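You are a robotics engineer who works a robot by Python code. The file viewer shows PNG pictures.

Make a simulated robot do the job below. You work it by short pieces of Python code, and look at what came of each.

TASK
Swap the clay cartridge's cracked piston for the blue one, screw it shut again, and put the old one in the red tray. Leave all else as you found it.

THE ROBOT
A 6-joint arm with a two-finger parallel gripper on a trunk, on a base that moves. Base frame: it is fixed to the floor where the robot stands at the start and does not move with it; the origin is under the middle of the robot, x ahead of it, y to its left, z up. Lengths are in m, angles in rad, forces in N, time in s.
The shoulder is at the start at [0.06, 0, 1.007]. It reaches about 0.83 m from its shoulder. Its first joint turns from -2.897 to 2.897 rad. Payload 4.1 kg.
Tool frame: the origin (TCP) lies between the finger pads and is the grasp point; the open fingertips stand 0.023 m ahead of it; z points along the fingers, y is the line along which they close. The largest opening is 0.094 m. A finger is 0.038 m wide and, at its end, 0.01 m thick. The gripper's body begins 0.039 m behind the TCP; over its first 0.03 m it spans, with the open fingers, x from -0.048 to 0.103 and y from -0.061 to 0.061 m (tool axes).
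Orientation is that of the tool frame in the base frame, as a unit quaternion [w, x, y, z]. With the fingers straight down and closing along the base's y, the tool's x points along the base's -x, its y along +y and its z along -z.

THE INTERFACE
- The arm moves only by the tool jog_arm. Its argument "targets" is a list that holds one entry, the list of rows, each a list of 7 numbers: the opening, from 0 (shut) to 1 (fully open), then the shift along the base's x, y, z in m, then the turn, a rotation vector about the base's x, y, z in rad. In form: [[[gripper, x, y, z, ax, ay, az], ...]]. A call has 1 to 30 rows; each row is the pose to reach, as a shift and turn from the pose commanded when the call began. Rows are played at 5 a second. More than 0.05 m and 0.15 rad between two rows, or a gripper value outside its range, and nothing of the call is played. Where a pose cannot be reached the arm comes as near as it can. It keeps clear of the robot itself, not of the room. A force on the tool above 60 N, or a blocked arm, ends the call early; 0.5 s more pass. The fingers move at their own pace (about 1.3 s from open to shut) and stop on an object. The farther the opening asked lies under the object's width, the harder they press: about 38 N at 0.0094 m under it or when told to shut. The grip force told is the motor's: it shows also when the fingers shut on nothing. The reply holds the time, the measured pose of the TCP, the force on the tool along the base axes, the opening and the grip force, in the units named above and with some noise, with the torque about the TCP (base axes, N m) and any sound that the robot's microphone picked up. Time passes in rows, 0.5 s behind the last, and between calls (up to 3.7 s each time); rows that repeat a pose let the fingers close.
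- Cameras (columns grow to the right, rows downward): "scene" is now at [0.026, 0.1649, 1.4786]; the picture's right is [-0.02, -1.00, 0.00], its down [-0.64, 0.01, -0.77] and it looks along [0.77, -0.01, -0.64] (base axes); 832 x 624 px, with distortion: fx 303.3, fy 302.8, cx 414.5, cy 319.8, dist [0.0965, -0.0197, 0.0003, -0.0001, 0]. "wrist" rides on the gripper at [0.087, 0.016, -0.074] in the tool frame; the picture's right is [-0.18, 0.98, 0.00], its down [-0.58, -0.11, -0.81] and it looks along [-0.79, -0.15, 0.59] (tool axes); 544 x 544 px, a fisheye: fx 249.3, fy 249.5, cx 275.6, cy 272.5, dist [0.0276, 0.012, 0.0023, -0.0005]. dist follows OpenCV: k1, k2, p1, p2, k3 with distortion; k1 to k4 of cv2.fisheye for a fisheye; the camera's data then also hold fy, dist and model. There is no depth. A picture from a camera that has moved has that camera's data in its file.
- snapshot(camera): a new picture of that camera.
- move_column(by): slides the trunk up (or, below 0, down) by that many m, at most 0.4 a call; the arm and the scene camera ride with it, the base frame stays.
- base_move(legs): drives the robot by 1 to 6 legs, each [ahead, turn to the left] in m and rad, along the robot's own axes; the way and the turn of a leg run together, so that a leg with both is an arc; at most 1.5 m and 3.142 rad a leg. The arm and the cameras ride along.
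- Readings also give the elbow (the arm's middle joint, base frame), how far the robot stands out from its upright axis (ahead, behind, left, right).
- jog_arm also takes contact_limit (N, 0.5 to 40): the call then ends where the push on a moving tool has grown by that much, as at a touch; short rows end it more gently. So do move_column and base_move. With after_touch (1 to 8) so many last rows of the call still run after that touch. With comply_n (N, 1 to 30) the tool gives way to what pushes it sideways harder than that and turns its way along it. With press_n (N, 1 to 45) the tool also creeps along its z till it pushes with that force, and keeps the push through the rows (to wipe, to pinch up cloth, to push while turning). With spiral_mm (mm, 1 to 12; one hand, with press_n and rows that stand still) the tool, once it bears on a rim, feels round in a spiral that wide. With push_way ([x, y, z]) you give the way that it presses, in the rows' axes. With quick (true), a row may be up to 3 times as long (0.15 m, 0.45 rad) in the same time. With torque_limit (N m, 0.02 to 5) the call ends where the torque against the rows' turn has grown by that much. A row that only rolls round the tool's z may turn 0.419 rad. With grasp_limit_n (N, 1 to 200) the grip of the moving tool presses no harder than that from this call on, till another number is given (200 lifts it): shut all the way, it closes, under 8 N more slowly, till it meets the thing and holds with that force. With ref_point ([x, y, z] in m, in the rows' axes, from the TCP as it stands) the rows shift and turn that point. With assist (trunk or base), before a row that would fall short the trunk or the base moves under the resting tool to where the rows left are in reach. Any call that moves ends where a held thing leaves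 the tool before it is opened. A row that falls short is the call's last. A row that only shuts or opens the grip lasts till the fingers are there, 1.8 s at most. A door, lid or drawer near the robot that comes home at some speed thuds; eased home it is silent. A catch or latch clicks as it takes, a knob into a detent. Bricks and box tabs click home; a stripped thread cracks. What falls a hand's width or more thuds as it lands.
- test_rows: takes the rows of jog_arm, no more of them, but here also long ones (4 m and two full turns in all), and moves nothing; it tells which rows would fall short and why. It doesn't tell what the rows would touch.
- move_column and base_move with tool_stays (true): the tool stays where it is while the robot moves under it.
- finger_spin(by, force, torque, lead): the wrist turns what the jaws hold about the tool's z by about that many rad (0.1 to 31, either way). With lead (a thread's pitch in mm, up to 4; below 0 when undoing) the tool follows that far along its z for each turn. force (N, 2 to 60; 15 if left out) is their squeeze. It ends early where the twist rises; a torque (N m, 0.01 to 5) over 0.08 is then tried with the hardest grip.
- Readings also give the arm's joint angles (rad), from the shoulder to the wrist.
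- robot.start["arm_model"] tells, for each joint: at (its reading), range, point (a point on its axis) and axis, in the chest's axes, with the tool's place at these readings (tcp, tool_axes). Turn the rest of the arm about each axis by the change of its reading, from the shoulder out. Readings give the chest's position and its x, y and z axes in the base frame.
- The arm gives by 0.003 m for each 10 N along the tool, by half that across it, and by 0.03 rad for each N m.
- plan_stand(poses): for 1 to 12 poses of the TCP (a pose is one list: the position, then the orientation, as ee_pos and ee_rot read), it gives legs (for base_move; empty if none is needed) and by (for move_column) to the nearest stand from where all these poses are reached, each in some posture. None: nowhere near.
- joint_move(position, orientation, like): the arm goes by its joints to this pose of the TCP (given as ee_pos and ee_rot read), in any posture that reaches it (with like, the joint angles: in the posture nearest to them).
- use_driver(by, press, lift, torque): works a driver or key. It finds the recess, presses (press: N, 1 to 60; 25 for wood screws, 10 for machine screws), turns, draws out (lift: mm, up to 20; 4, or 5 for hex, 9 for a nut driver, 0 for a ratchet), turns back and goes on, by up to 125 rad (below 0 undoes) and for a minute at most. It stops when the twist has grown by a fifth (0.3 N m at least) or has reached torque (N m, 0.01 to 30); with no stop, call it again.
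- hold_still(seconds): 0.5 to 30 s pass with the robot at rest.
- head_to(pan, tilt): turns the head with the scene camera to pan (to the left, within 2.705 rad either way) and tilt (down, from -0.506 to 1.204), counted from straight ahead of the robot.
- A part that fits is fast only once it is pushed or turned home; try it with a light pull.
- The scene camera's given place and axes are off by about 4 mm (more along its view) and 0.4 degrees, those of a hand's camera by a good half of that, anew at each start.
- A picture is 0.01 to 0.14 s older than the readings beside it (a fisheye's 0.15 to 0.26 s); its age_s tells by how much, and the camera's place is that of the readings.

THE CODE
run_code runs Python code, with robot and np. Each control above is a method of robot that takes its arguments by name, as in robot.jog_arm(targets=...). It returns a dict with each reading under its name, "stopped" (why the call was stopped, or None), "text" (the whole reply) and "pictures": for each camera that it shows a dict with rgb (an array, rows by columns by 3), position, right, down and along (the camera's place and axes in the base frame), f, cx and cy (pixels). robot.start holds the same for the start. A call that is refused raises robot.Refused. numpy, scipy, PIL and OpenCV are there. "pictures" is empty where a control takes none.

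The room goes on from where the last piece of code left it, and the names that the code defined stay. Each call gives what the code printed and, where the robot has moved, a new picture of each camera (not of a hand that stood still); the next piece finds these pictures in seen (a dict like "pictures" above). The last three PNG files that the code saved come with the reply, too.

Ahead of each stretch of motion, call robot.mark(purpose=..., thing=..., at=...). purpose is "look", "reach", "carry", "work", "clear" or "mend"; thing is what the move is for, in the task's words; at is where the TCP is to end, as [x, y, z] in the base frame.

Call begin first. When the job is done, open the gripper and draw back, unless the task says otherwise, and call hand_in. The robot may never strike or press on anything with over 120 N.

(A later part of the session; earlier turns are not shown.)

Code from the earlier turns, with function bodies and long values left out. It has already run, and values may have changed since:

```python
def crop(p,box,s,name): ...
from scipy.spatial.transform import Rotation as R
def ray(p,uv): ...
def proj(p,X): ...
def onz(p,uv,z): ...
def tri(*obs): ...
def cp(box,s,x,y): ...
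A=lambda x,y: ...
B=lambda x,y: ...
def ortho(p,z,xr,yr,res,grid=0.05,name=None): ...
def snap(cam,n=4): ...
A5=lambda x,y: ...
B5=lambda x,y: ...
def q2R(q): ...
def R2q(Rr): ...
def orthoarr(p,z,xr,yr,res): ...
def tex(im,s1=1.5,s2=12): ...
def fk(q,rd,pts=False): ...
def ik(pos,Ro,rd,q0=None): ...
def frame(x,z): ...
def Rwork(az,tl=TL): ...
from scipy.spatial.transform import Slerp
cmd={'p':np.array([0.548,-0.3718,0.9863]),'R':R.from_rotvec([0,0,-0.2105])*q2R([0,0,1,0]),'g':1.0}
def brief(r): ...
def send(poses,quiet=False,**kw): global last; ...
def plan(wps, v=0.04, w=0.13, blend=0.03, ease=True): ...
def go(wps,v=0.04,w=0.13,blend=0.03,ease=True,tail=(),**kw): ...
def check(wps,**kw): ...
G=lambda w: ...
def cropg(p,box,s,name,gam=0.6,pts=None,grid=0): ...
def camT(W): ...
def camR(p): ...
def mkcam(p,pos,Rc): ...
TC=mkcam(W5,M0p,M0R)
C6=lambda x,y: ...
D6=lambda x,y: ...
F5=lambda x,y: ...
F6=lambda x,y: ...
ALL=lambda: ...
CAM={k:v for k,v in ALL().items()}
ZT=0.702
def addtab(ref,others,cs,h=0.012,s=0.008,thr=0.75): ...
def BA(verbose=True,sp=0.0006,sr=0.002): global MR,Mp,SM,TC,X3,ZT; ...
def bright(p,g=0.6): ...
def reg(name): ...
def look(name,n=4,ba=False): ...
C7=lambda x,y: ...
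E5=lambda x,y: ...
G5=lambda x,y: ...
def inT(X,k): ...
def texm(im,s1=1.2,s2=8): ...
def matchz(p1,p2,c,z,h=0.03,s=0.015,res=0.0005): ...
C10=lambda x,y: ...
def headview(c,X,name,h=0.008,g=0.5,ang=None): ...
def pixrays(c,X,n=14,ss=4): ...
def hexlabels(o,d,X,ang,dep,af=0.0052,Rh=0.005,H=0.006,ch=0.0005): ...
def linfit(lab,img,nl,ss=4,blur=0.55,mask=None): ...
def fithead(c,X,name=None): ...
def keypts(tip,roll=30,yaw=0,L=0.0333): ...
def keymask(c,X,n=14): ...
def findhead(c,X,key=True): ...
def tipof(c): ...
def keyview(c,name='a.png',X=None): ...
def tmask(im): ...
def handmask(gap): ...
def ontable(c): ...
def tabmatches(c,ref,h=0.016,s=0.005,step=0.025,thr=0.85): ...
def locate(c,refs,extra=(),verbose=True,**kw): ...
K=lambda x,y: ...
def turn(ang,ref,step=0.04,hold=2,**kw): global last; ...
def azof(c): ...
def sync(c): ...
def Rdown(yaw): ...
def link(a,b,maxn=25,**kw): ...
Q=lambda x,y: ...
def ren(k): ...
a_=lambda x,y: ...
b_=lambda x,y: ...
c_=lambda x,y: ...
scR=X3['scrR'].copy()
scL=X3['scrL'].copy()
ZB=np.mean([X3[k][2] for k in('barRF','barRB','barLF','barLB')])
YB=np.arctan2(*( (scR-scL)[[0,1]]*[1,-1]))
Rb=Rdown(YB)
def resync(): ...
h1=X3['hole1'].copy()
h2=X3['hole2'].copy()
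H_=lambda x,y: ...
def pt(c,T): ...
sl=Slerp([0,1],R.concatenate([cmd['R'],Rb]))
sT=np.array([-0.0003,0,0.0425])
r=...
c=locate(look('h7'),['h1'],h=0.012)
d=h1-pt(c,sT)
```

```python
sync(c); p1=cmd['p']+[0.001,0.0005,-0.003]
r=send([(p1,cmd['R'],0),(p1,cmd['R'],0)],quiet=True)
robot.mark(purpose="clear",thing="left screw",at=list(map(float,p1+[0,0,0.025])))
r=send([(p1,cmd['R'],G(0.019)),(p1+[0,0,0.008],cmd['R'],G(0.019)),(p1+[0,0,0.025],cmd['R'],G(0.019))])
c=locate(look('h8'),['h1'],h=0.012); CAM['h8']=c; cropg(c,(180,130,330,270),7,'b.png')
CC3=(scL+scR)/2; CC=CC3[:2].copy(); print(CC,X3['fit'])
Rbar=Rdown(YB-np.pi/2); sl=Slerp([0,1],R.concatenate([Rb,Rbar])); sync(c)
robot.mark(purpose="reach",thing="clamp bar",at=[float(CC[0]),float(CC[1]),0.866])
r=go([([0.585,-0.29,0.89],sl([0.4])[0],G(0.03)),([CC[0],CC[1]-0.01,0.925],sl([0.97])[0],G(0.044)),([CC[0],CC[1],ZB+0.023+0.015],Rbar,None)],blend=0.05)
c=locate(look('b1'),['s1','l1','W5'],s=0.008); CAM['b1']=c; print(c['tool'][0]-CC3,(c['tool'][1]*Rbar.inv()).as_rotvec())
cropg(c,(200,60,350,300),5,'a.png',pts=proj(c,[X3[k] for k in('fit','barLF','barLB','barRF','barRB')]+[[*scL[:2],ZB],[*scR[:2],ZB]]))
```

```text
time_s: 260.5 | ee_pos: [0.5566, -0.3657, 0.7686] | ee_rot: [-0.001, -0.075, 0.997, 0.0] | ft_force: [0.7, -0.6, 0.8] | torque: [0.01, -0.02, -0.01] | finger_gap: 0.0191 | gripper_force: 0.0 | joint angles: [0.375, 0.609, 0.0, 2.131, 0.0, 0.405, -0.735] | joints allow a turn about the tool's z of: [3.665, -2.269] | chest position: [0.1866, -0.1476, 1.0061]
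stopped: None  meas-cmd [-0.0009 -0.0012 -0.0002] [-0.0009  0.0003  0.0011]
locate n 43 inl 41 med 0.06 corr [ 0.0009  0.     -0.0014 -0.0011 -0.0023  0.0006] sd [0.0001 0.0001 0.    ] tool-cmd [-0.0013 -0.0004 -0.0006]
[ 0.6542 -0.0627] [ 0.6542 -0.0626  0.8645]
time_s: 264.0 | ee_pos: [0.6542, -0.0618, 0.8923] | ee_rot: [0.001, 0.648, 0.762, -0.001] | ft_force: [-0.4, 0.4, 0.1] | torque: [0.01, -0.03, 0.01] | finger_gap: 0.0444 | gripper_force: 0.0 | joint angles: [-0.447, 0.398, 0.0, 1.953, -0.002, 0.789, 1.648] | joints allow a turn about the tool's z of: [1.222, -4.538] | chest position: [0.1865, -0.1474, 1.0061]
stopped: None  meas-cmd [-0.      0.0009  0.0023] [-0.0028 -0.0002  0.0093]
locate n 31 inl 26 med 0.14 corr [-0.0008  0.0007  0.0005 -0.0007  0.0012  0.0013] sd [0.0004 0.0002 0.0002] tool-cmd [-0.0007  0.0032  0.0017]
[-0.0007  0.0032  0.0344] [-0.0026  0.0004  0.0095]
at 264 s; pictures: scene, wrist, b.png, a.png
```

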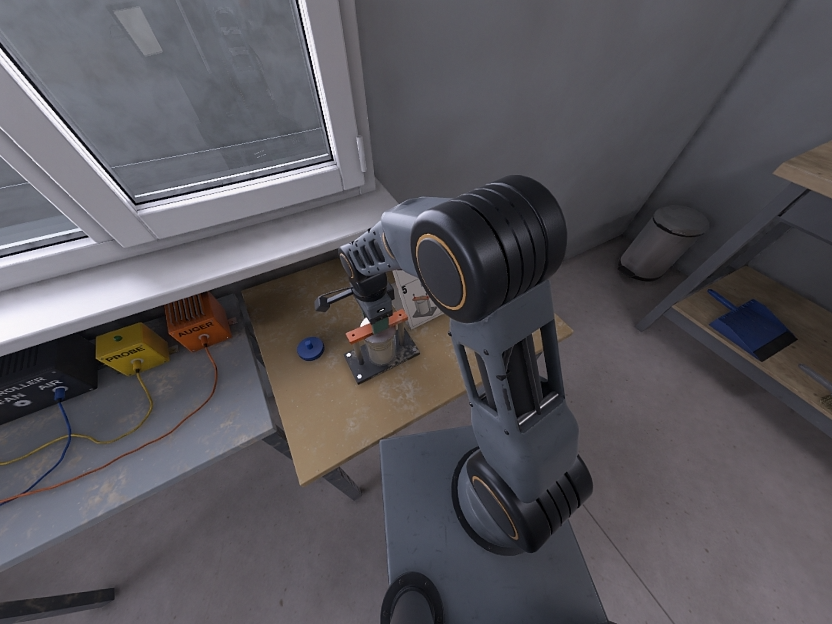

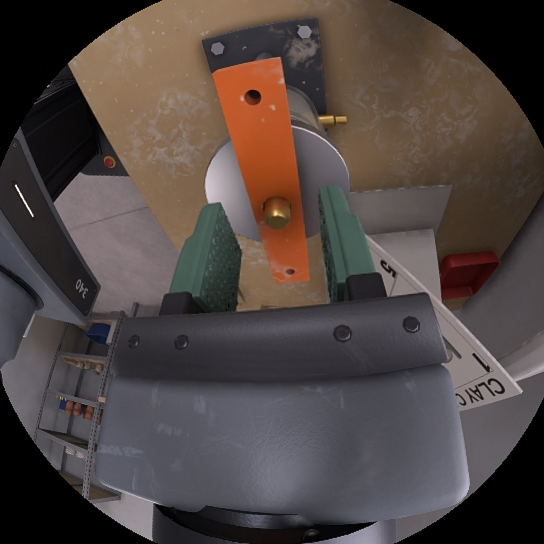

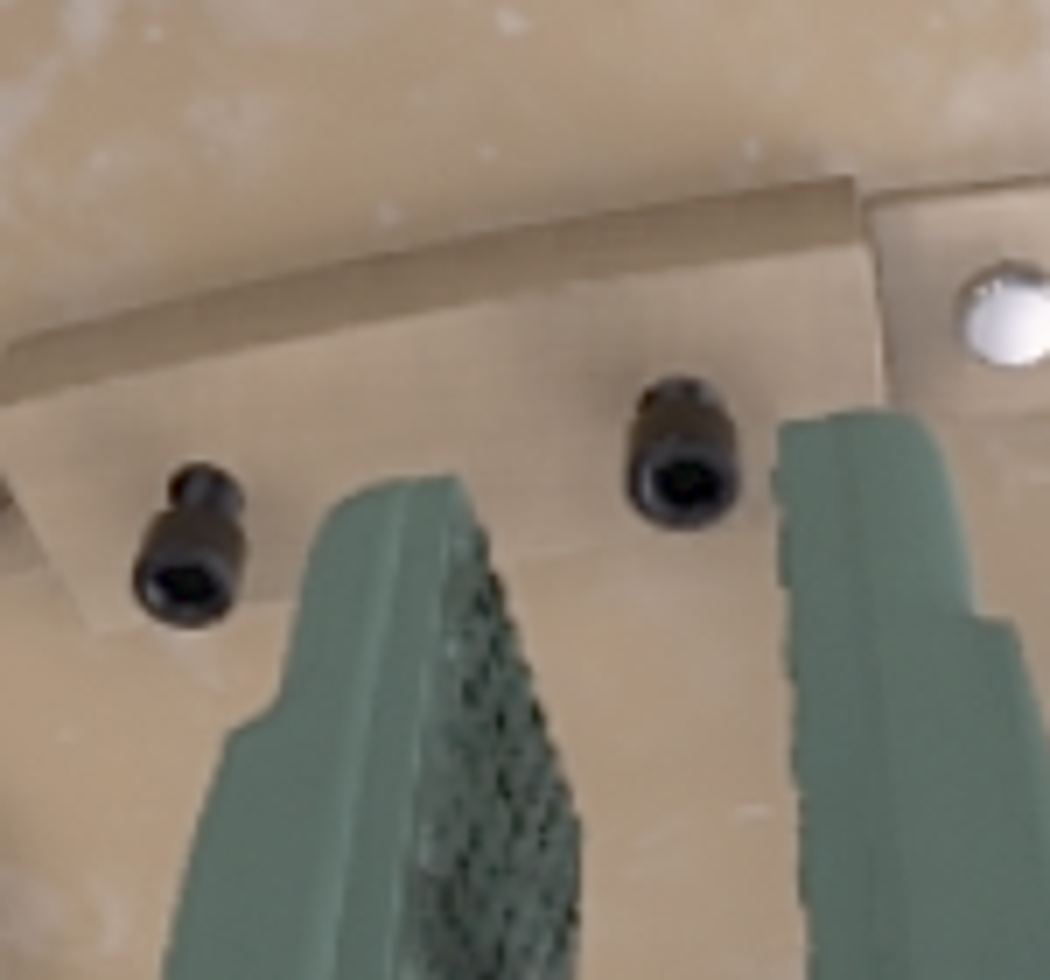

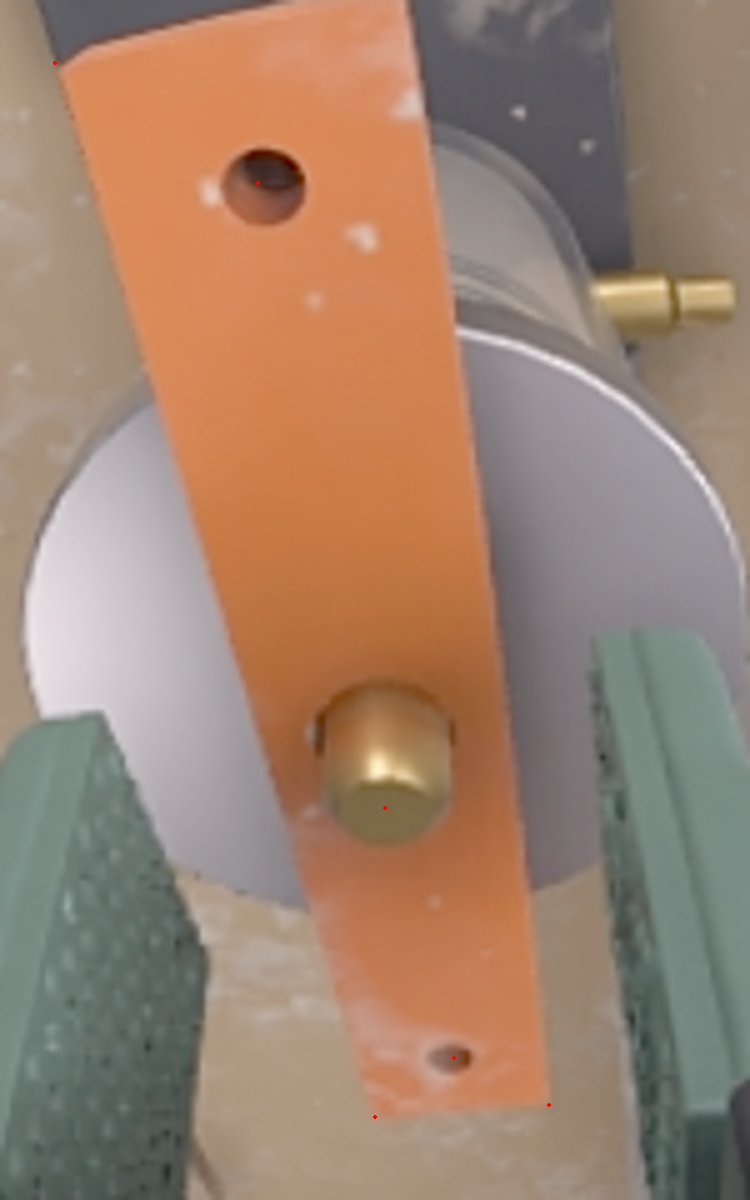

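```python
cropg(c,(340,160,544,420),5,'c.png')
sync(c)
r=go([([CC[0],CC[1],ZB+0.023-0.009],Rbar,G(0.036))],v=0.012)
c=locate(look('b2'),['b1']); d=np.array([CC[0],CC[1],ZB+0.023-0.009])-c['tool'][0]; print(d,(c['tool'][1]*Rbar.inv()).as_rotvec())
p1=cmd['p']+d*0.8
r=send([(p1,Rbar,G(0.033)),(p1,Rbar,0)],grasp_limit_n=25)
c=locate(look('b3'),['b1']); CAM['b3']=c; BARTOOL=c['tool']; print(c['tool'][0]-CC3,(c['tool'][1]*Rbar.inv()).as_rotvec())
BP=np.array([0.615,-0.265])
robot.mark(purpose="carry",thing="clamp bar to the table",at=[float(BP[0]),float(BP[1]),ZT+0.026])
r=go([(cmd['p']+[0,0,0.032],Rbar,0)],v=0.005,ease=False,contact_limit=8)
c=locate(look('b4'),['b1']); CAM['b4']=c
cropg(c,(170,60,380,320),5,'a.png',pts=proj(c,X3['fit']))
```

```text
time_s: 265.6 | ee_pos: [0.6567, -0.0656, 0.8644] | ee_rot: [0.0, 0.654, 0.757, -0.001] | ft_force: [0.3, -0.3, -0.3] | torque: [0.02, -0.01, -0.01] | finger_gap: 0.0351 | gripper_force: 0.1 | joint angles: [-0.436, 0.459, 0.0, 1.96, -0.002, 0.724, 1.656] | joints allow a turn about the tool's z of: [1.222, -4.538] | chest position: [0.1865, -0.1474, 1.0061]
stopped: None  meas-cmd [ 0.0025 -0.0029 -0.0016] [-0.0015  0.0013 -0.0063]
locate n 62 inl 60 med 0.04 corr [ 0.0002  0.0006  0.0004 -0.0003 -0.0008  0.0015] sd [0.0001 0.0002 0.    ] tool-cmd [ 0.0016 -0.0011 -0.0014]
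[-0.0016  0.0011  0.0014] [-0.0018  0.0005 -0.0077]
time_s: 266.7 | ee_pos: [0.6545, -0.0653, 0.866] | ee_rot: [0.0, 0.655, 0.756, 0.003] | ft_force: [0.3, 0.6, 0.1] | torque: [-0.04, 0.0, 0.01] | finger_gap: 0.0281 | gripper_force: 23.2 | joint angles: [-0.436, 0.454, 0.0, 1.967, 0.007, 0.717, 1.649] | joints allow a turn about the tool's z of: [1.222, -4.538] | chest position: [0.1865, -0.1473, 1.0062]
stopped: None  meas-cmd [ 0.0015 -0.0034 -0.0011] [ 0.0046 -0.0039 -0.0091]
locate n 66 inl 64 med 0.04 corr [ 0.0007 -0.0002 -0.0003 -0.0023 -0.0004  0.0031] sd [0.0001 0.0001 0.    ] tool-cmd [ 0.0017 -0.0013 -0.0022]
[ 0.0004 -0.0004  0.0075] [ 0.0026 -0.0011 -0.0075]
time_s: 268.6 | ee_pos: [0.6554, -0.0643, 0.8981] | ee_rot: [-0.001, 0.655, 0.756, 0.003] | ft_force: [0.5, -0.5, -2.4] | torque: [-0.03, 0.02, 0.0] | finger_gap: 0.0281 | gripper_force: 23.1 | joint angles: [-0.435, 0.386, 0.0, 1.951, 0.007, 0.801, 1.646] | joints allow a turn about the tool's z of: [1.222, -4.538] | chest position: [0.1865, -0.1474, 1.0061]
stopped: None  meas-cmd [ 0.0024 -0.0024 -0.001 ] [ 0.0059 -0.0024 -0.0091]
locate n 70 inl 68 med 0.04 corr [ 0.0004 -0.0004 -0.0004  0.0012 -0.001   0.0017] sd [0.0001 0.0002 0.    ] tool-cmd [ 0.0019 -0.0021 -0.0018]
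at 269 s; pictures: scene, wrist, c.png, a.png
```

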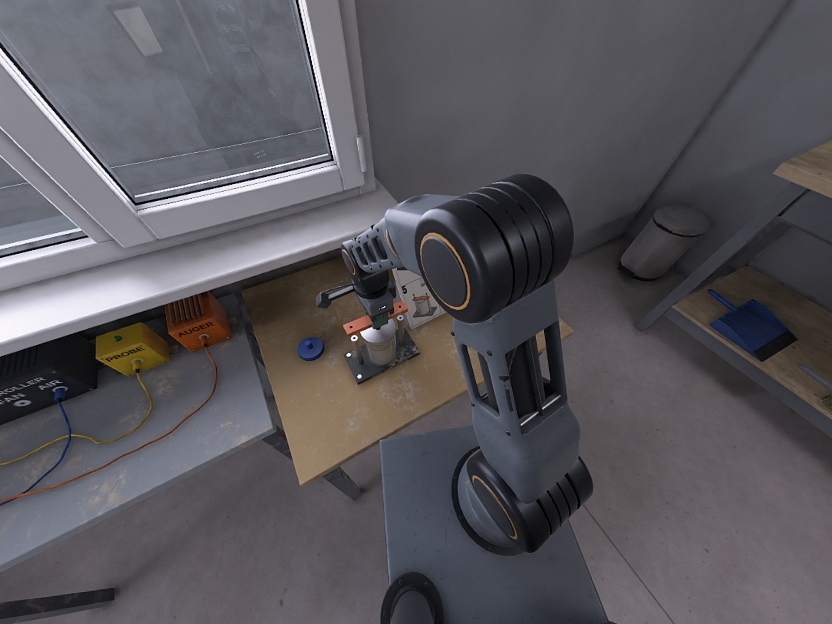

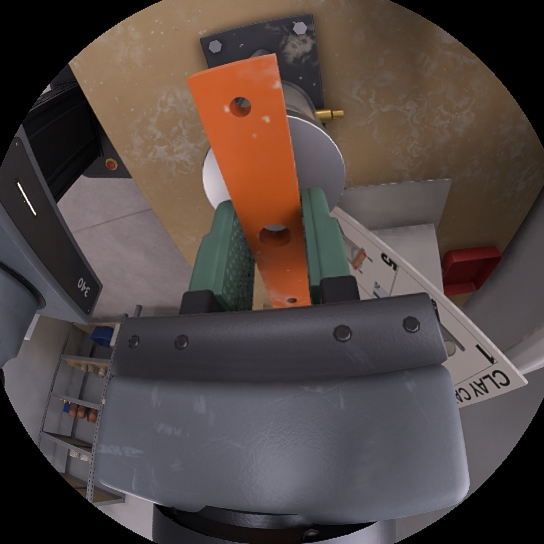

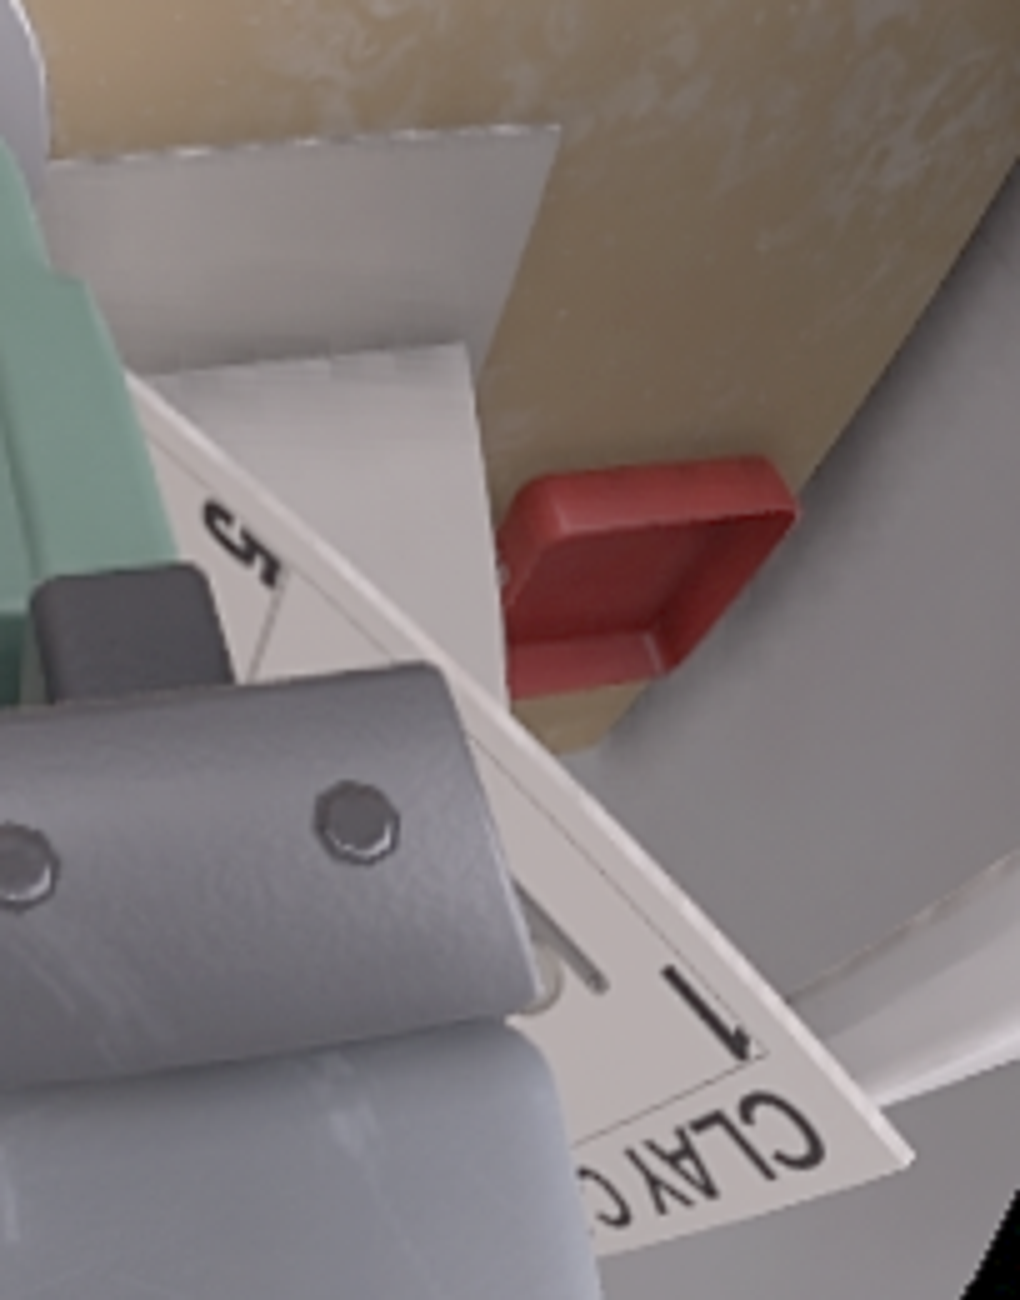

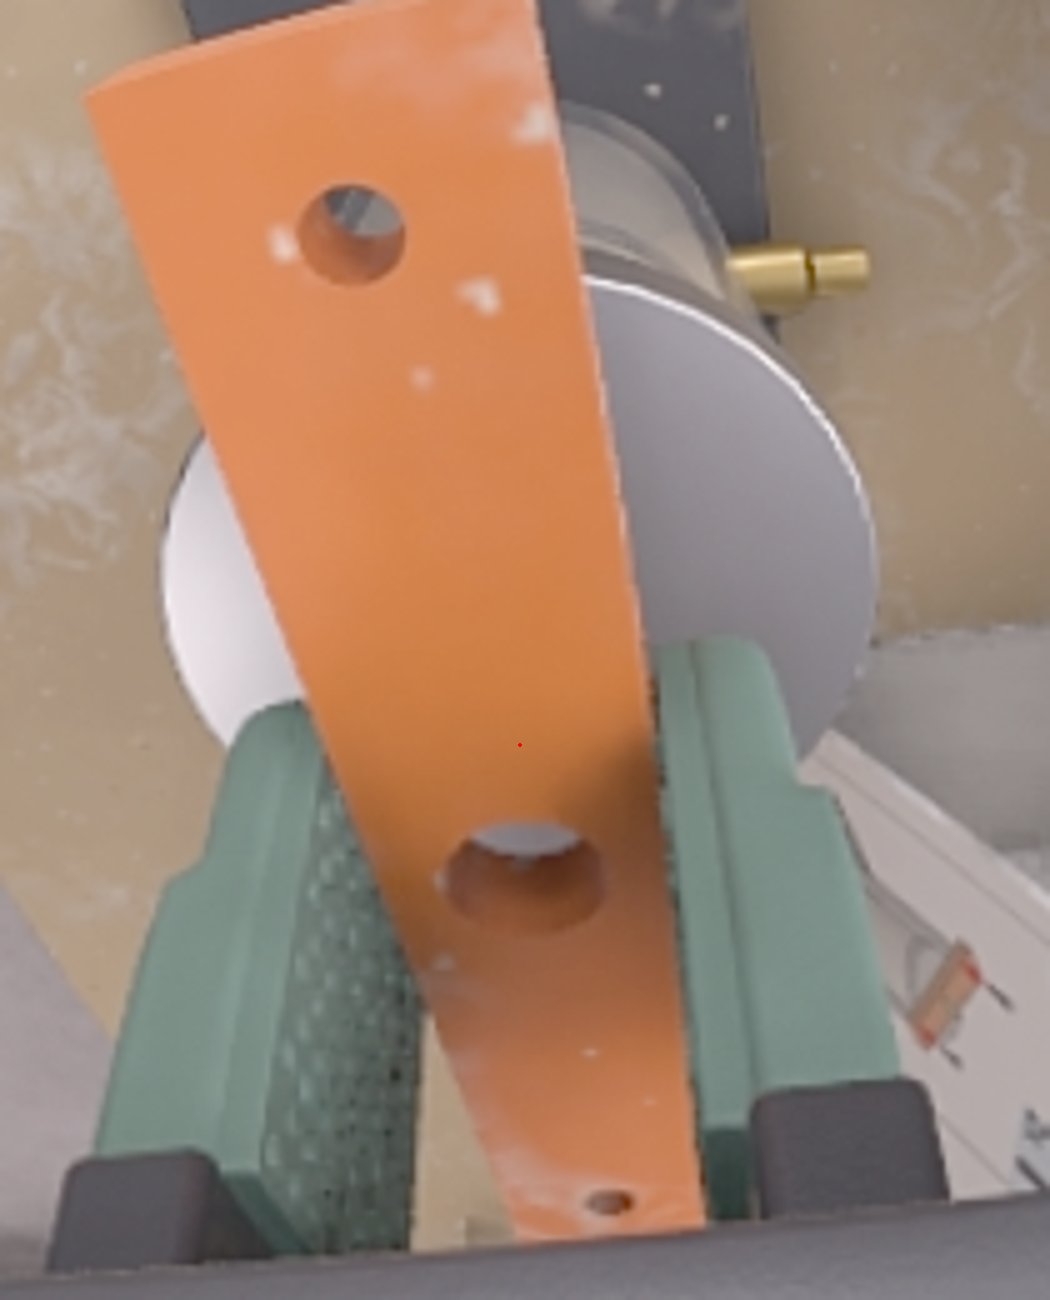

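```python
sync(c)
r=go([([0.648,-0.10,0.905],Rbar,0),([BP[0],BP[1],0.90],Rbar,0),([BP[0],BP[1],ZT+0.025+0.006],Rbar,0)],blend=0.04)
r=go([(cmd['p']-[0,0,0.009],Rbar,0)],v=0.002,ease=False,contact_limit=3)
c=locate(look('b5'),['W5','h1','s1'],h=0.012,s=0.008); CAM['b5']=c; print(c['tool'][0]); BARREL=c['tool']
```

```text
time_s: 271.5 | ee_pos: [0.6151, -0.2659, 0.727] | ee_rot: [0.0, 0.652, 0.759, -0.001] | ft_force: [0.4, 0.9, -1.1] | torque: [0.0, -0.03, 0.0] | finger_gap: 0.0281 | gripper_force: 23.4 | joint angles: [0.068, 0.745, 0.0, 2.058, -0.007, 0.339, 1.148] | joints allow a turn about the tool's z of: [1.745, -4.189] | chest position: [0.1865, -0.1475, 1.0061]
stopped: None  meas-cmd [ 0.0001 -0.0009 -0.0034] [-0.0015  0.0013 -0.0006]
time_s: 273.1 | ee_pos: [0.6151, -0.2669, 0.7247] | ee_rot: [0.0, 0.652, 0.759, -0.001] | ft_force: [-0.8, 0.5, -1.3] | torque: [0.1, 0.0, -0.06] | finger_gap: 0.0281 | gripper_force: 22.5 | joint angles: [0.072, 0.757, 0.0, 2.054, -0.009, 0.33, 1.147] | joints allow a turn about the tool's z of: [1.745, -4.189] | chest position: [0.1865, -0.1474, 1.0061] | stopped in row 5: the force on the tool changed by as much as was asked; the commanded pose now lies on the row's line, as far along as the tool got
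stopped: stopped in row 5: the force on the tool changed by as much as was asked; the commanded pose now lies on the row's line, as far along as the tool got  meas-cmd [0. 0. 0.] [-0.0015  0.0013 -0.0006]
locate n 31 inl 27 med 0.17 corr [-0.0003  0.002  -0.0003 -0.0019 -0.0003  0.001 ] sd [0.0001 0.     0.0001] tool-cmd [-0.0002  0.0016 -0.0004]
[ 0.6149 -0.2653  0.7243]
at 273 s; pictures: scene, wrist
```

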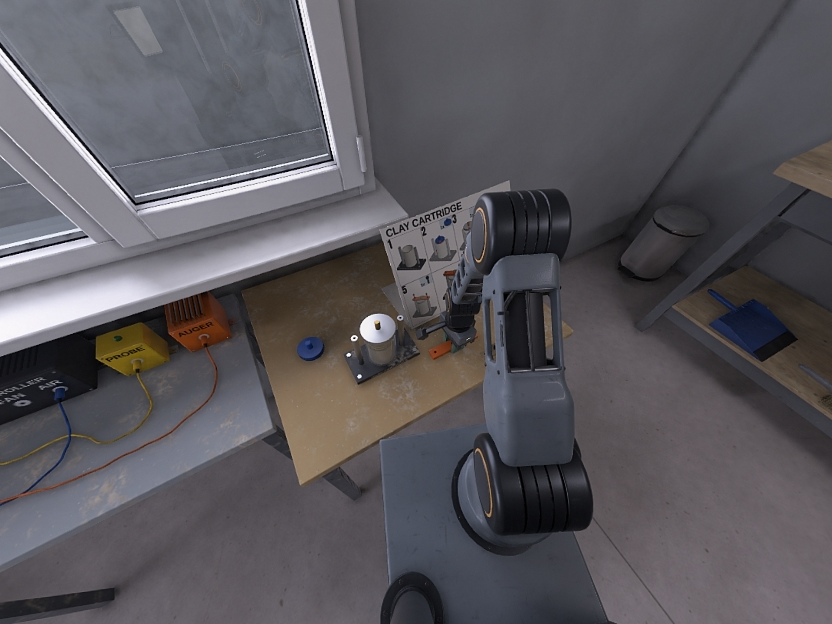

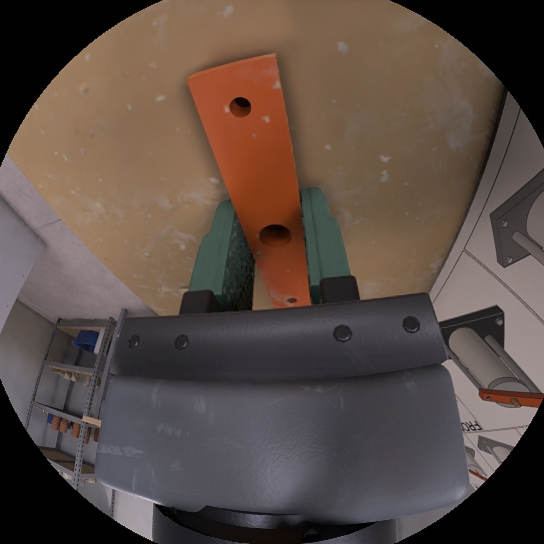

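```python
sync(c)
robot.mark(purpose="clear",thing="clamp bar",at=[float(BP[0]),float(BP[1]),0.76])
r=send([(cmd['p'],cmd['R'],G(0.04)),(cmd['p']+[0,0,0.008],cmd['R'],G(0.04)),(cmd['p']+[0,0,0.03],cmd['R'],G(0.04))],quiet=True)
c=locate(look('b6'),['W5','h1','b5'],h=0.012,s=0.008); CAM['b6']=c; sync(c); cropg(c,(170,60,380,320),4,'b.png')
robot.mark(purpose="reach",thing="cartridge cap",at=[float(CC[0]),float(CC[1]),0.866])
r=go([([0.62,-0.24,0.90],Rbar,G(0.034)),([CC[0],CC[1]-0.01,0.915],Rbar,G(0.028)),([CC[0],CC[1],0.88],Rbar,None)],blend=0.05)
c=locate(look('c1'),['b1','b4'],s=0.008); CAM['c1']=c; print(c['tool'][0]-CC3,(c['tool'][1]*Rbar.inv()).as_rotvec())
cropg(c,(170,60,380,320),5,'a.png',pts=proj(c,[X3['fit'],[*scL[:2],0.84],[*scR[:2],0.84]]+[[CC[0]+0.042*np.cos(a),CC[1]+0.042*np.sin(a),0.84] for a in np.linspace(0,6.28,30)]))
```

```text
locate n 42 inl 41 med 0.14 corr [ 0.0001  0.0003 -0.0018 -0.0042 -0.0008 -0.0006] sd [0.0001 0.0001 0.0001] tool-cmd [-0.0004  0.0005 -0.0003]
time_s: 277.2 | ee_pos: [0.6563, -0.0629, 0.8816] | ee_rot: [-0.002, 0.652, 0.758, 0.0] | ft_force: [-0.6, -0.2, -0.9] | torque: [0.01, -0.01, -0.01] | finger_gap: 0.028 | gripper_force: 0.1 | joint angles: [-0.442, 0.428, 0.0, 1.95, 0.005, 0.764, 1.648] | joints allow a turn about the tool's z of: [1.222, -4.538] | chest position: [0.1865, -0.1473, 1.0061]
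stopped: None  meas-cmd [ 0.0021 -0.0002  0.0016] [ 0.0026  0.003  -0.0019]
locate n 139 inl 137 med 0.07 corr [-0.     -0.0011  0.0034 -0.0011  0.0008  0.0019] sd [0.0001 0.0001 0.    ] tool-cmd [0.002  0.0008 0.0044]
[0.002  0.0008 0.0271] [0.0024 0.0021 0.0001]
at 277 s; pictures: scene, wrist, b.png, a.png
```

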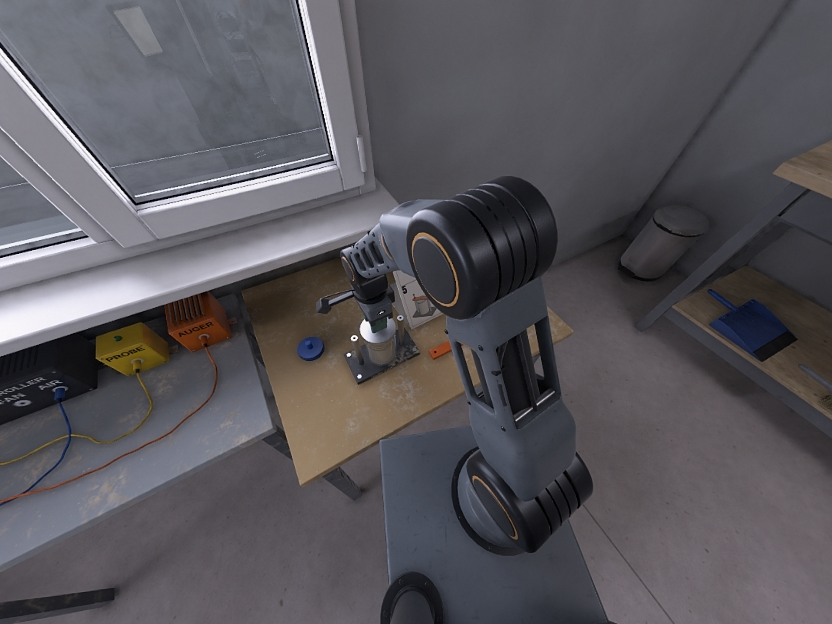

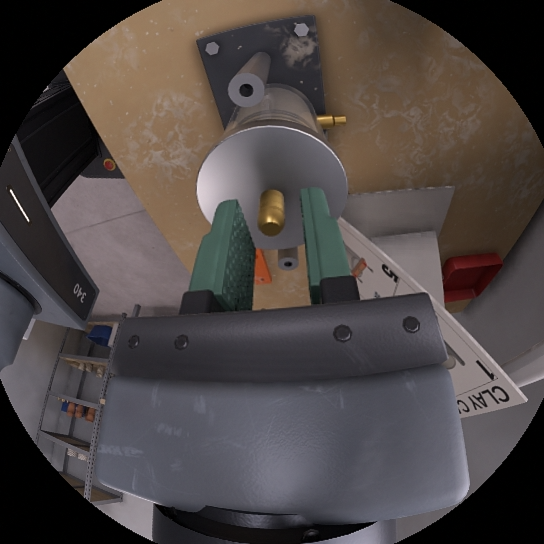

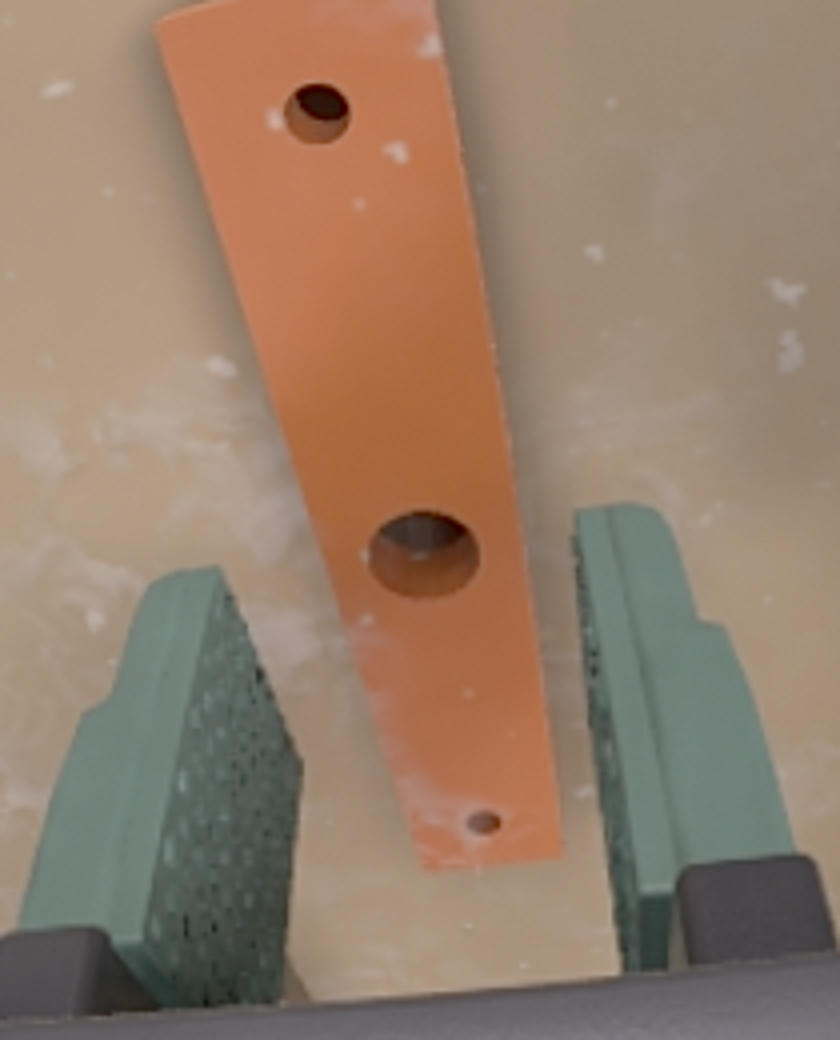

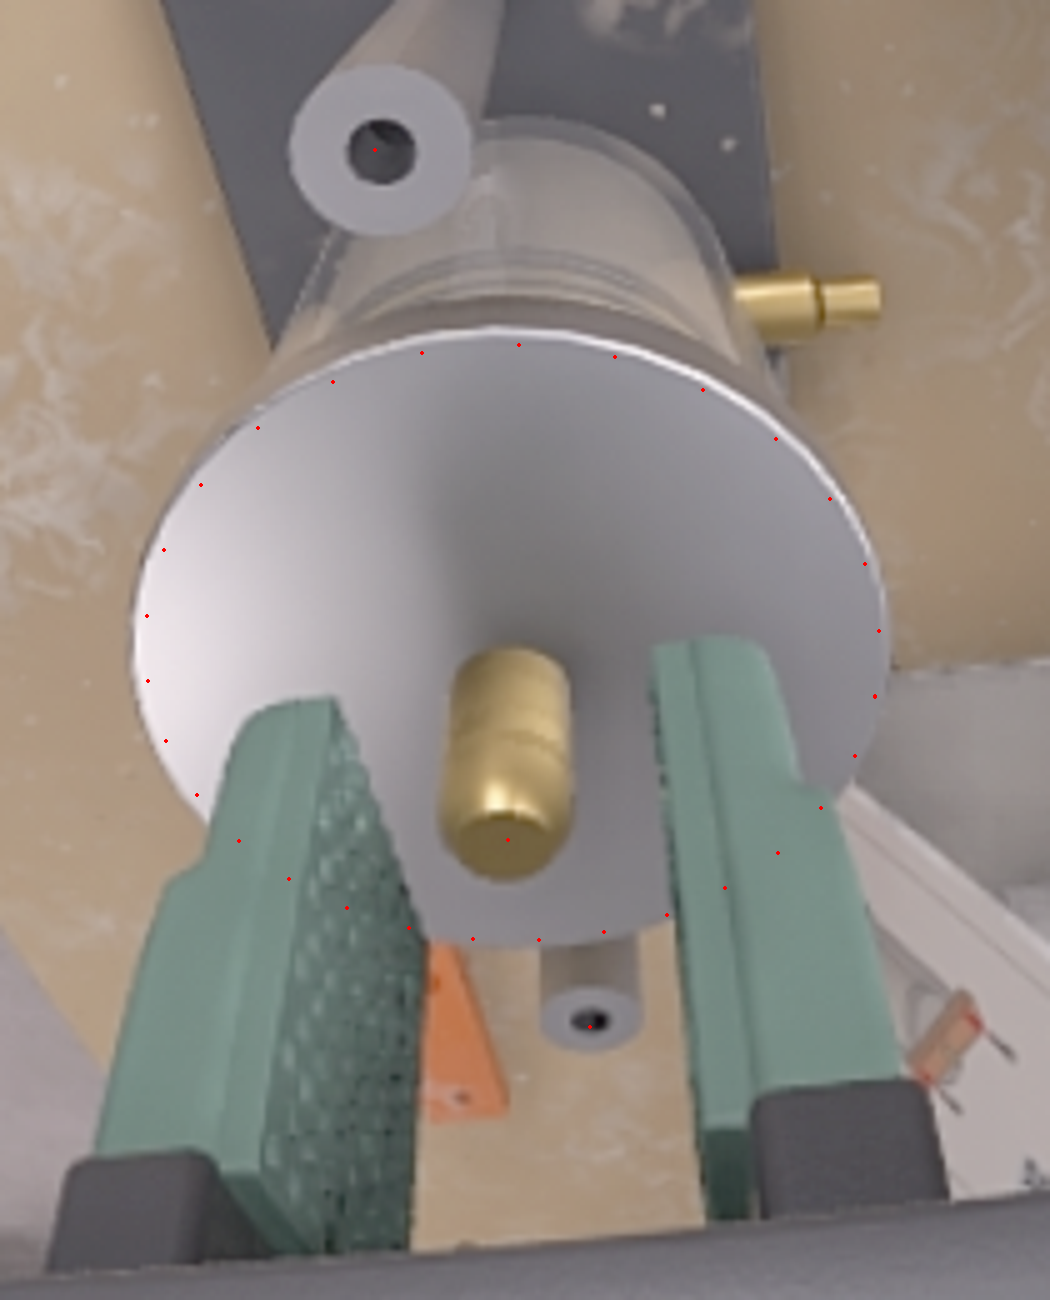

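```python
V_=lambda x,y:cp((170,60),5,x,y)
for z in(0.838,0.839,0.84): print(onz(c,V_(381,151),z),onz(c,V_(590,1019),z))
def fine(tgt,Ro,g,c,refs,name,v=0.012,tol=0.0008,**kw):
    sync(c); go([(tgt,Ro,g)],v=v,quiet=True)
    c=locate(look(name),refs,**kw); CAM[name]=c; d=np.array(tgt)-c['tool'][0]; print('err',d,(c['tool'][1]*Ro.inv()).as_rotvec())
    return c,d
tgt=np.array([CC[0],CC[1],0.8665])
c,d=fine(tgt,Rbar,G(0.022),c,['c1'],'c2')
p1=cmd['p']+0.8*d
r=send([(p1,Rbar,G(0.022)),(p1,Rbar,0)],grasp_limit_n=200)
c=locate(look('c3'),['c1']); CAM['c3']=c; CAPTOOL=c['tool']; print(c['tool'][0]-CC3,(c['tool'][1]*Rbar.inv()).as_rotvec())
CP=np.array([0.565,0.105])
robot.mark(purpose="carry",thing="cartridge cap to the table",at=[float(CP[0]),float(CP[1]),0.745])
r=go([(cmd['p']+[0,0,0.035],Rbar,0)],v=0.005,ease=False,contact_limit=20)
c=locate(look('c4'),['c1']); CAM['c4']=c
cropg(c,(170,60,380,320),5,'a.png'); S=snap('scene'); crop(S,(330,285,430,385),10,'b.png')
```

```text
[ 0.6451 -0.0019  0.838 ] [ 0.6636 -0.1249  0.838 ]
[ 0.6452 -0.0017  0.839 ] [ 0.6636 -0.1236  0.839 ]
[ 0.6453 -0.0015  0.84  ] [ 0.6636 -0.1224  0.84  ]
Traceback (most recent call last):
  File "code57", line 9, in <module>
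    c,d=fine(tgt,Rbar,G(0.022),c,['c1'],'c2')
        ~~~~^^^^^^^^^^^^^^^^^^^^^^^^^^^^^^^^^
  File "code57", line 5, in fine
    sync(c); go([(tgt,Ro,g)],v=v,quiet=True)
             ~~^^^^^^^^^^^^^^^^^^^^^^^^^^^^^
  File "code13", line 47, in go
    r=send(ps[:30],quiet=len(ps)>30,**kw); ps=ps[30:]
TypeError: send() got multiple values for keyword argument 'quiet'
at 277 s; pictures: none, as the robot has not moved
```

```python
def go(wps,v=0.04,w=0.13,blend=0.03,ease=True,tail=(),quiet=False,**kw):
    ps=plan(wps,v,w,blend,ease)
    for g in tail: ps.append((ps[-1][0],ps[-1][1],g))
    while ps:
        r=send(ps[:30],quiet=quiet or len(ps)>30,**kw); ps=ps[30:]
        if r['stopped']:
            if ps or quiet: brief(r)
            break
    return r
c,d=fine(tgt,Rbar,G(0.022),c,['c1'],'c2')
p1=cmd['p']+0.8*d
r=send([(p1,Rbar,G(0.022)),(p1,Rbar,0)],grasp_limit_n=200)
c=locate(look('c3'),['c1']); CAM['c3']=c; CAPTOOL=c['tool']; print(c['tool'][0]-CC3,(c['tool'][1]*Rbar.inv()).as_rotvec())
CP=np.array([0.565,0.105])
robot.mark(purpose="carry",thing="cartridge cap to the table",at=[float(CP[0]),float(CP[1]),0.745])
r=go([(cmd['p']+[0,0,0.035],Rbar,0)],v=0.005,ease=False,contact_limit=20)
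c=locate(look('c4'),['c1']); CAM['c4']=c
cropg(c,(170,60,380,320),5,'a.png'); S=snap('scene'); crop(S,(330,285,430,385),10,'b.png')
```

```text
locate n 66 inl 65 med 0.06 corr [ 0.0014  0.0012  0.0024  0.0006 -0.0007  0.002 ] sd [0.0001 0.0001 0.    ] tool-cmd [-0.0012  0.0007 -0.0001]
err [ 0.0012 -0.0007  0.0001] [0.0044 0.0025 0.0004]
time_s: 279.0 | ee_pos: [0.6542, -0.065, 0.8634] | ee_rot: [-0.001, 0.652, 0.758, 0.001] | ft_force: [0.4, 0.9, 0.7] | torque: [-0.1, -0.03, -0.01] | finger_gap: 0.0133 | gripper_force: 38.2 | joint angles: [-0.436, 0.459, 0.0, 1.965, 0.007, 0.717, 1.641] | joints allow a turn about the tool's z of: [1.222, -4.538] | chest position: [0.1865, -0.1474, 1.0061]
stopped: None  meas-cmd [-0.001  -0.0017 -0.0032] [ 0.0028  0.0002 -0.0019]
locate n 68 inl 66 med 0.03 corr [-0.0003 -0.0002  0.0001 -0.     -0.0002  0.0015] sd [0.0001 0.0001 0.    ] tool-cmd [-0.0007 -0.     -0.0034]
[ 0.0002 -0.0006  0.0058] [0.0038 0.0008 0.0005]
time_s: 281.0 | ee_pos: [0.6547, -0.0647, 0.8983] | ee_rot: [-0.001, 0.652, 0.758, 0.001] | ft_force: [0.6, 0.0, -2.2] | torque: [0.0, -0.01, 0.0] | finger_gap: 0.0133 | gripper_force: 37.8 | joint angles: [-0.436, 0.386, 0.0, 1.95, 0.005, 0.806, 1.641] | joints allow a turn about the tool's z of: [1.222, -4.538] | chest position: [0.1865, -0.1474, 1.0061]
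stopped: None  meas-cmd [-0.0005 -0.0014 -0.0033] [ 0.0028  0.0002 -0.0019]
locate n 71 inl 69 med 0.06 corr [-0.0001  0.0004 -0.0023  0.0004 -0.0004 -0.    ] sd [0.0001 0.0002 0.0001] tool-cmd [-0.0012 -0.0001 -0.0055]
at 281 s; pictures: scene, wrist, a.png, b.png
```

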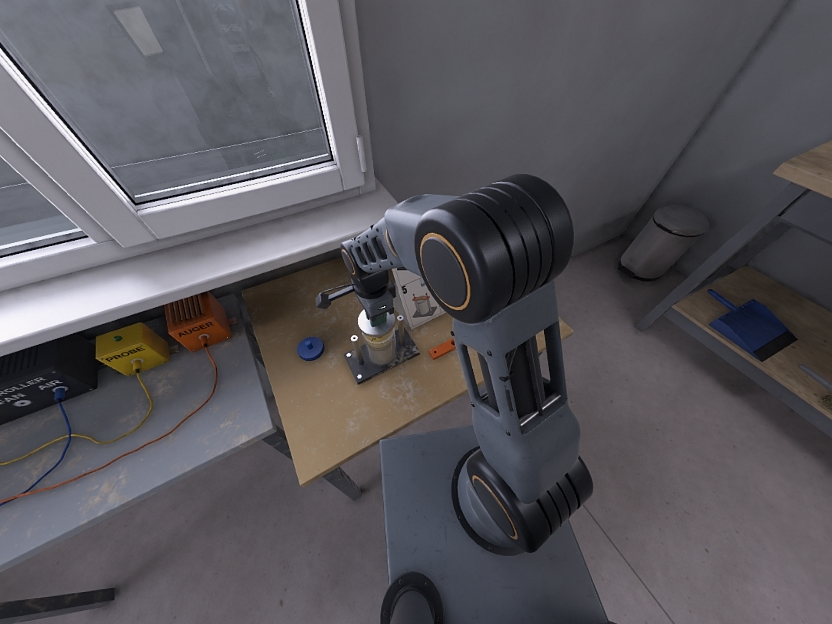

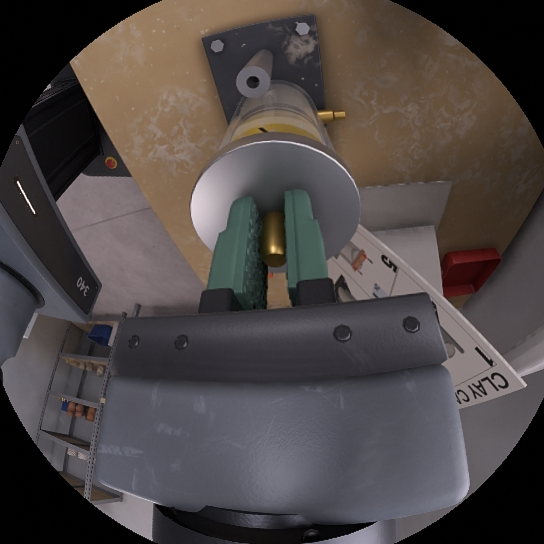

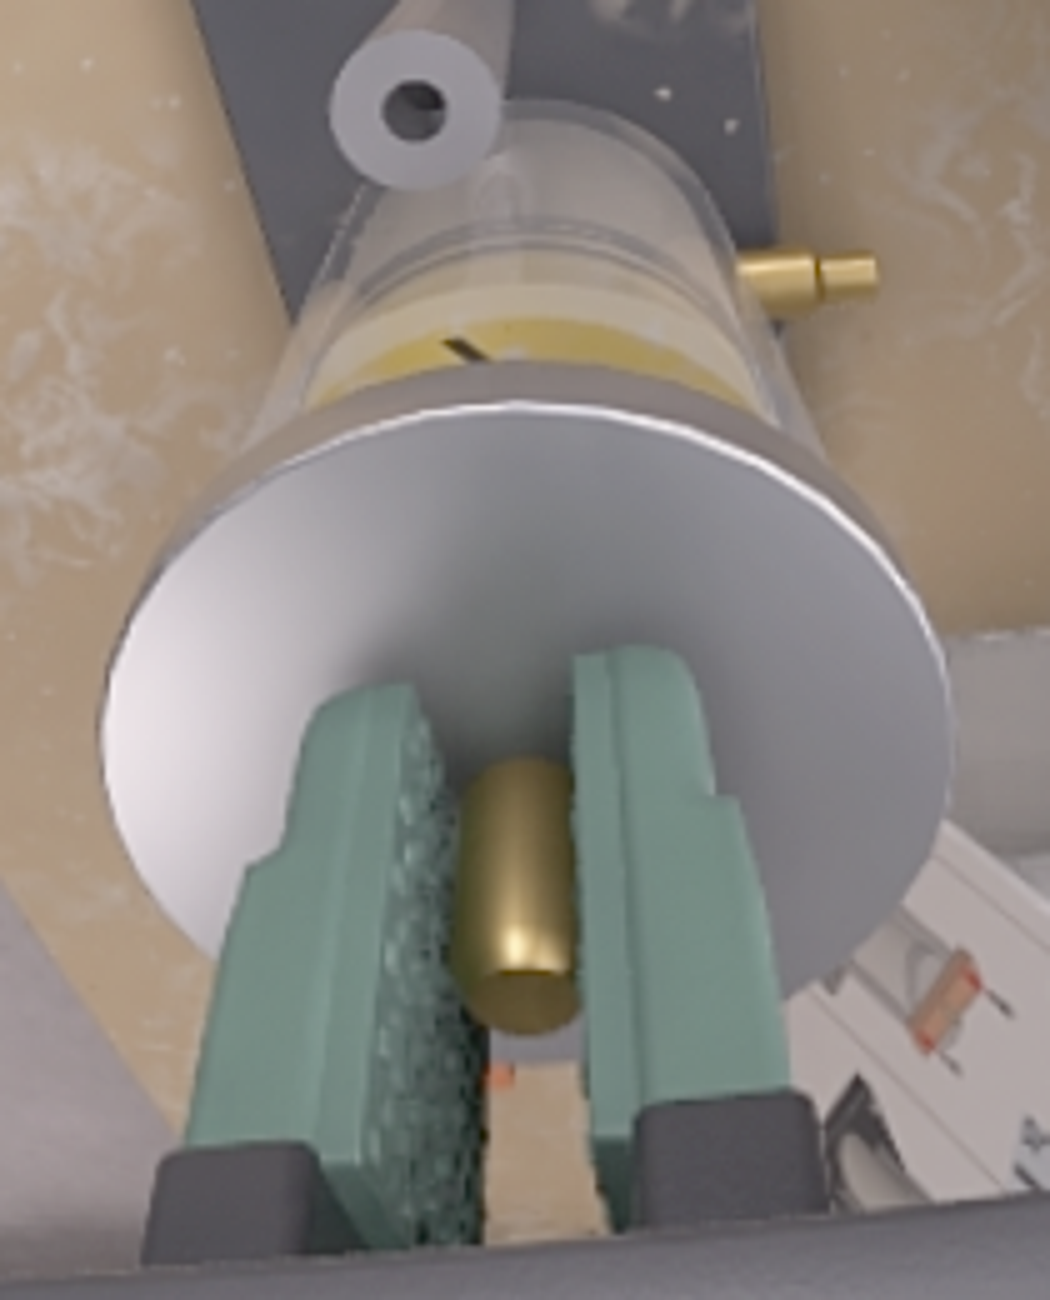

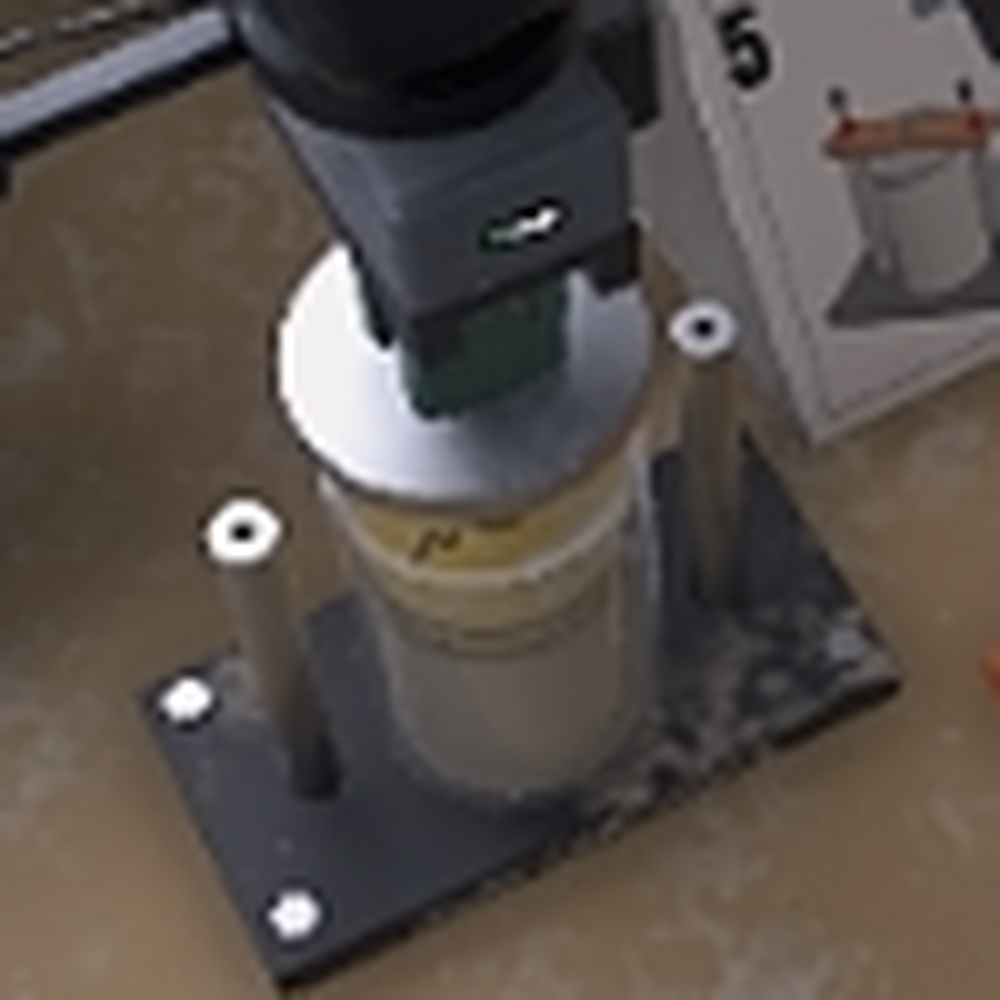

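```python
resync(); cmd['g']=0; cmd['R']=c['tool'][1]
r=go([([0.635,-0.05,0.912],Rbar,0),([CP[0],CP[1],0.895],Rbar,0),([CP[0],CP[1],ZT+0.023+0.032],Rbar,0)],blend=0.04)
r=go([(cmd['p']-[0,0,0.028],Rbar,0)],v=0.003,ease=False,contact_limit=3)
c=locate(look('c5'),['b1','l1','k7'],h=0.012,s=0.008); CAM['c5']=c; print(c['tool'][0]); CAPREL=c['tool']
S7=snap('scene',6); crop(S7,(330,285,430,385),10,'b.png')
```

```text
time_s: 283.6 | ee_pos: [0.5621, 0.1055, 0.7525] | ee_rot: [0.0, 0.652, 0.758, -0.003] | ft_force: [0.5, -0.4, -2.3] | torque: [0.02, 0.02, 0.01] | finger_gap: 0.0133 | gripper_force: 38.1 | joint angles: [-0.906, 0.726, 0.0, 1.963, 0.0, 0.457, 2.117] | joints allow a turn about the tool's z of: [0.873, -5.061] | chest position: [0.1866, -0.1473, 1.0061]
stopped: None  meas-cmd [-0.0029  0.0005 -0.0019] [-0.0046  0.0039 -0.0019]
time_s: 285.6 | ee_pos: [0.5651, 0.1044, 0.7394] | ee_rot: [0.0, 0.652, 0.758, -0.003] | ft_force: [0.6, -0.3, -3.4] | torque: [-0.03, -0.05, 0.0] | finger_gap: 0.0133 | gripper_force: 37.6 | joint angles: [-0.904, 0.761, 0.0, 1.951, -0.002, 0.436, 2.114] | joints allow a turn about the tool's z of: [0.873, -5.061] | chest position: [0.1866, -0.1473, 1.0061] | stopped in row 7: the force on the tool changed by as much as was asked; the commanded pose now lies on the row's line, as far along as the tool got
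stopped: stopped in row 7: the force on the tool changed by as much as was asked; the commanded pose now lies on the row's line, as far along as the tool got  meas-cmd [0. 0. 0.] [-0.0046  0.0039 -0.0019]
locate n 40 inl 39 med 0.12 corr [-0.0004  0.0009 -0.0001 -0.0034 -0.0002 -0.0024] sd [0.0001 0.0001 0.0002] tool-cmd [-0.0012  0.0031  0.0003]
[0.5639 0.1075 0.7397]
at 286 s; pictures: scene, wrist, b.png
```

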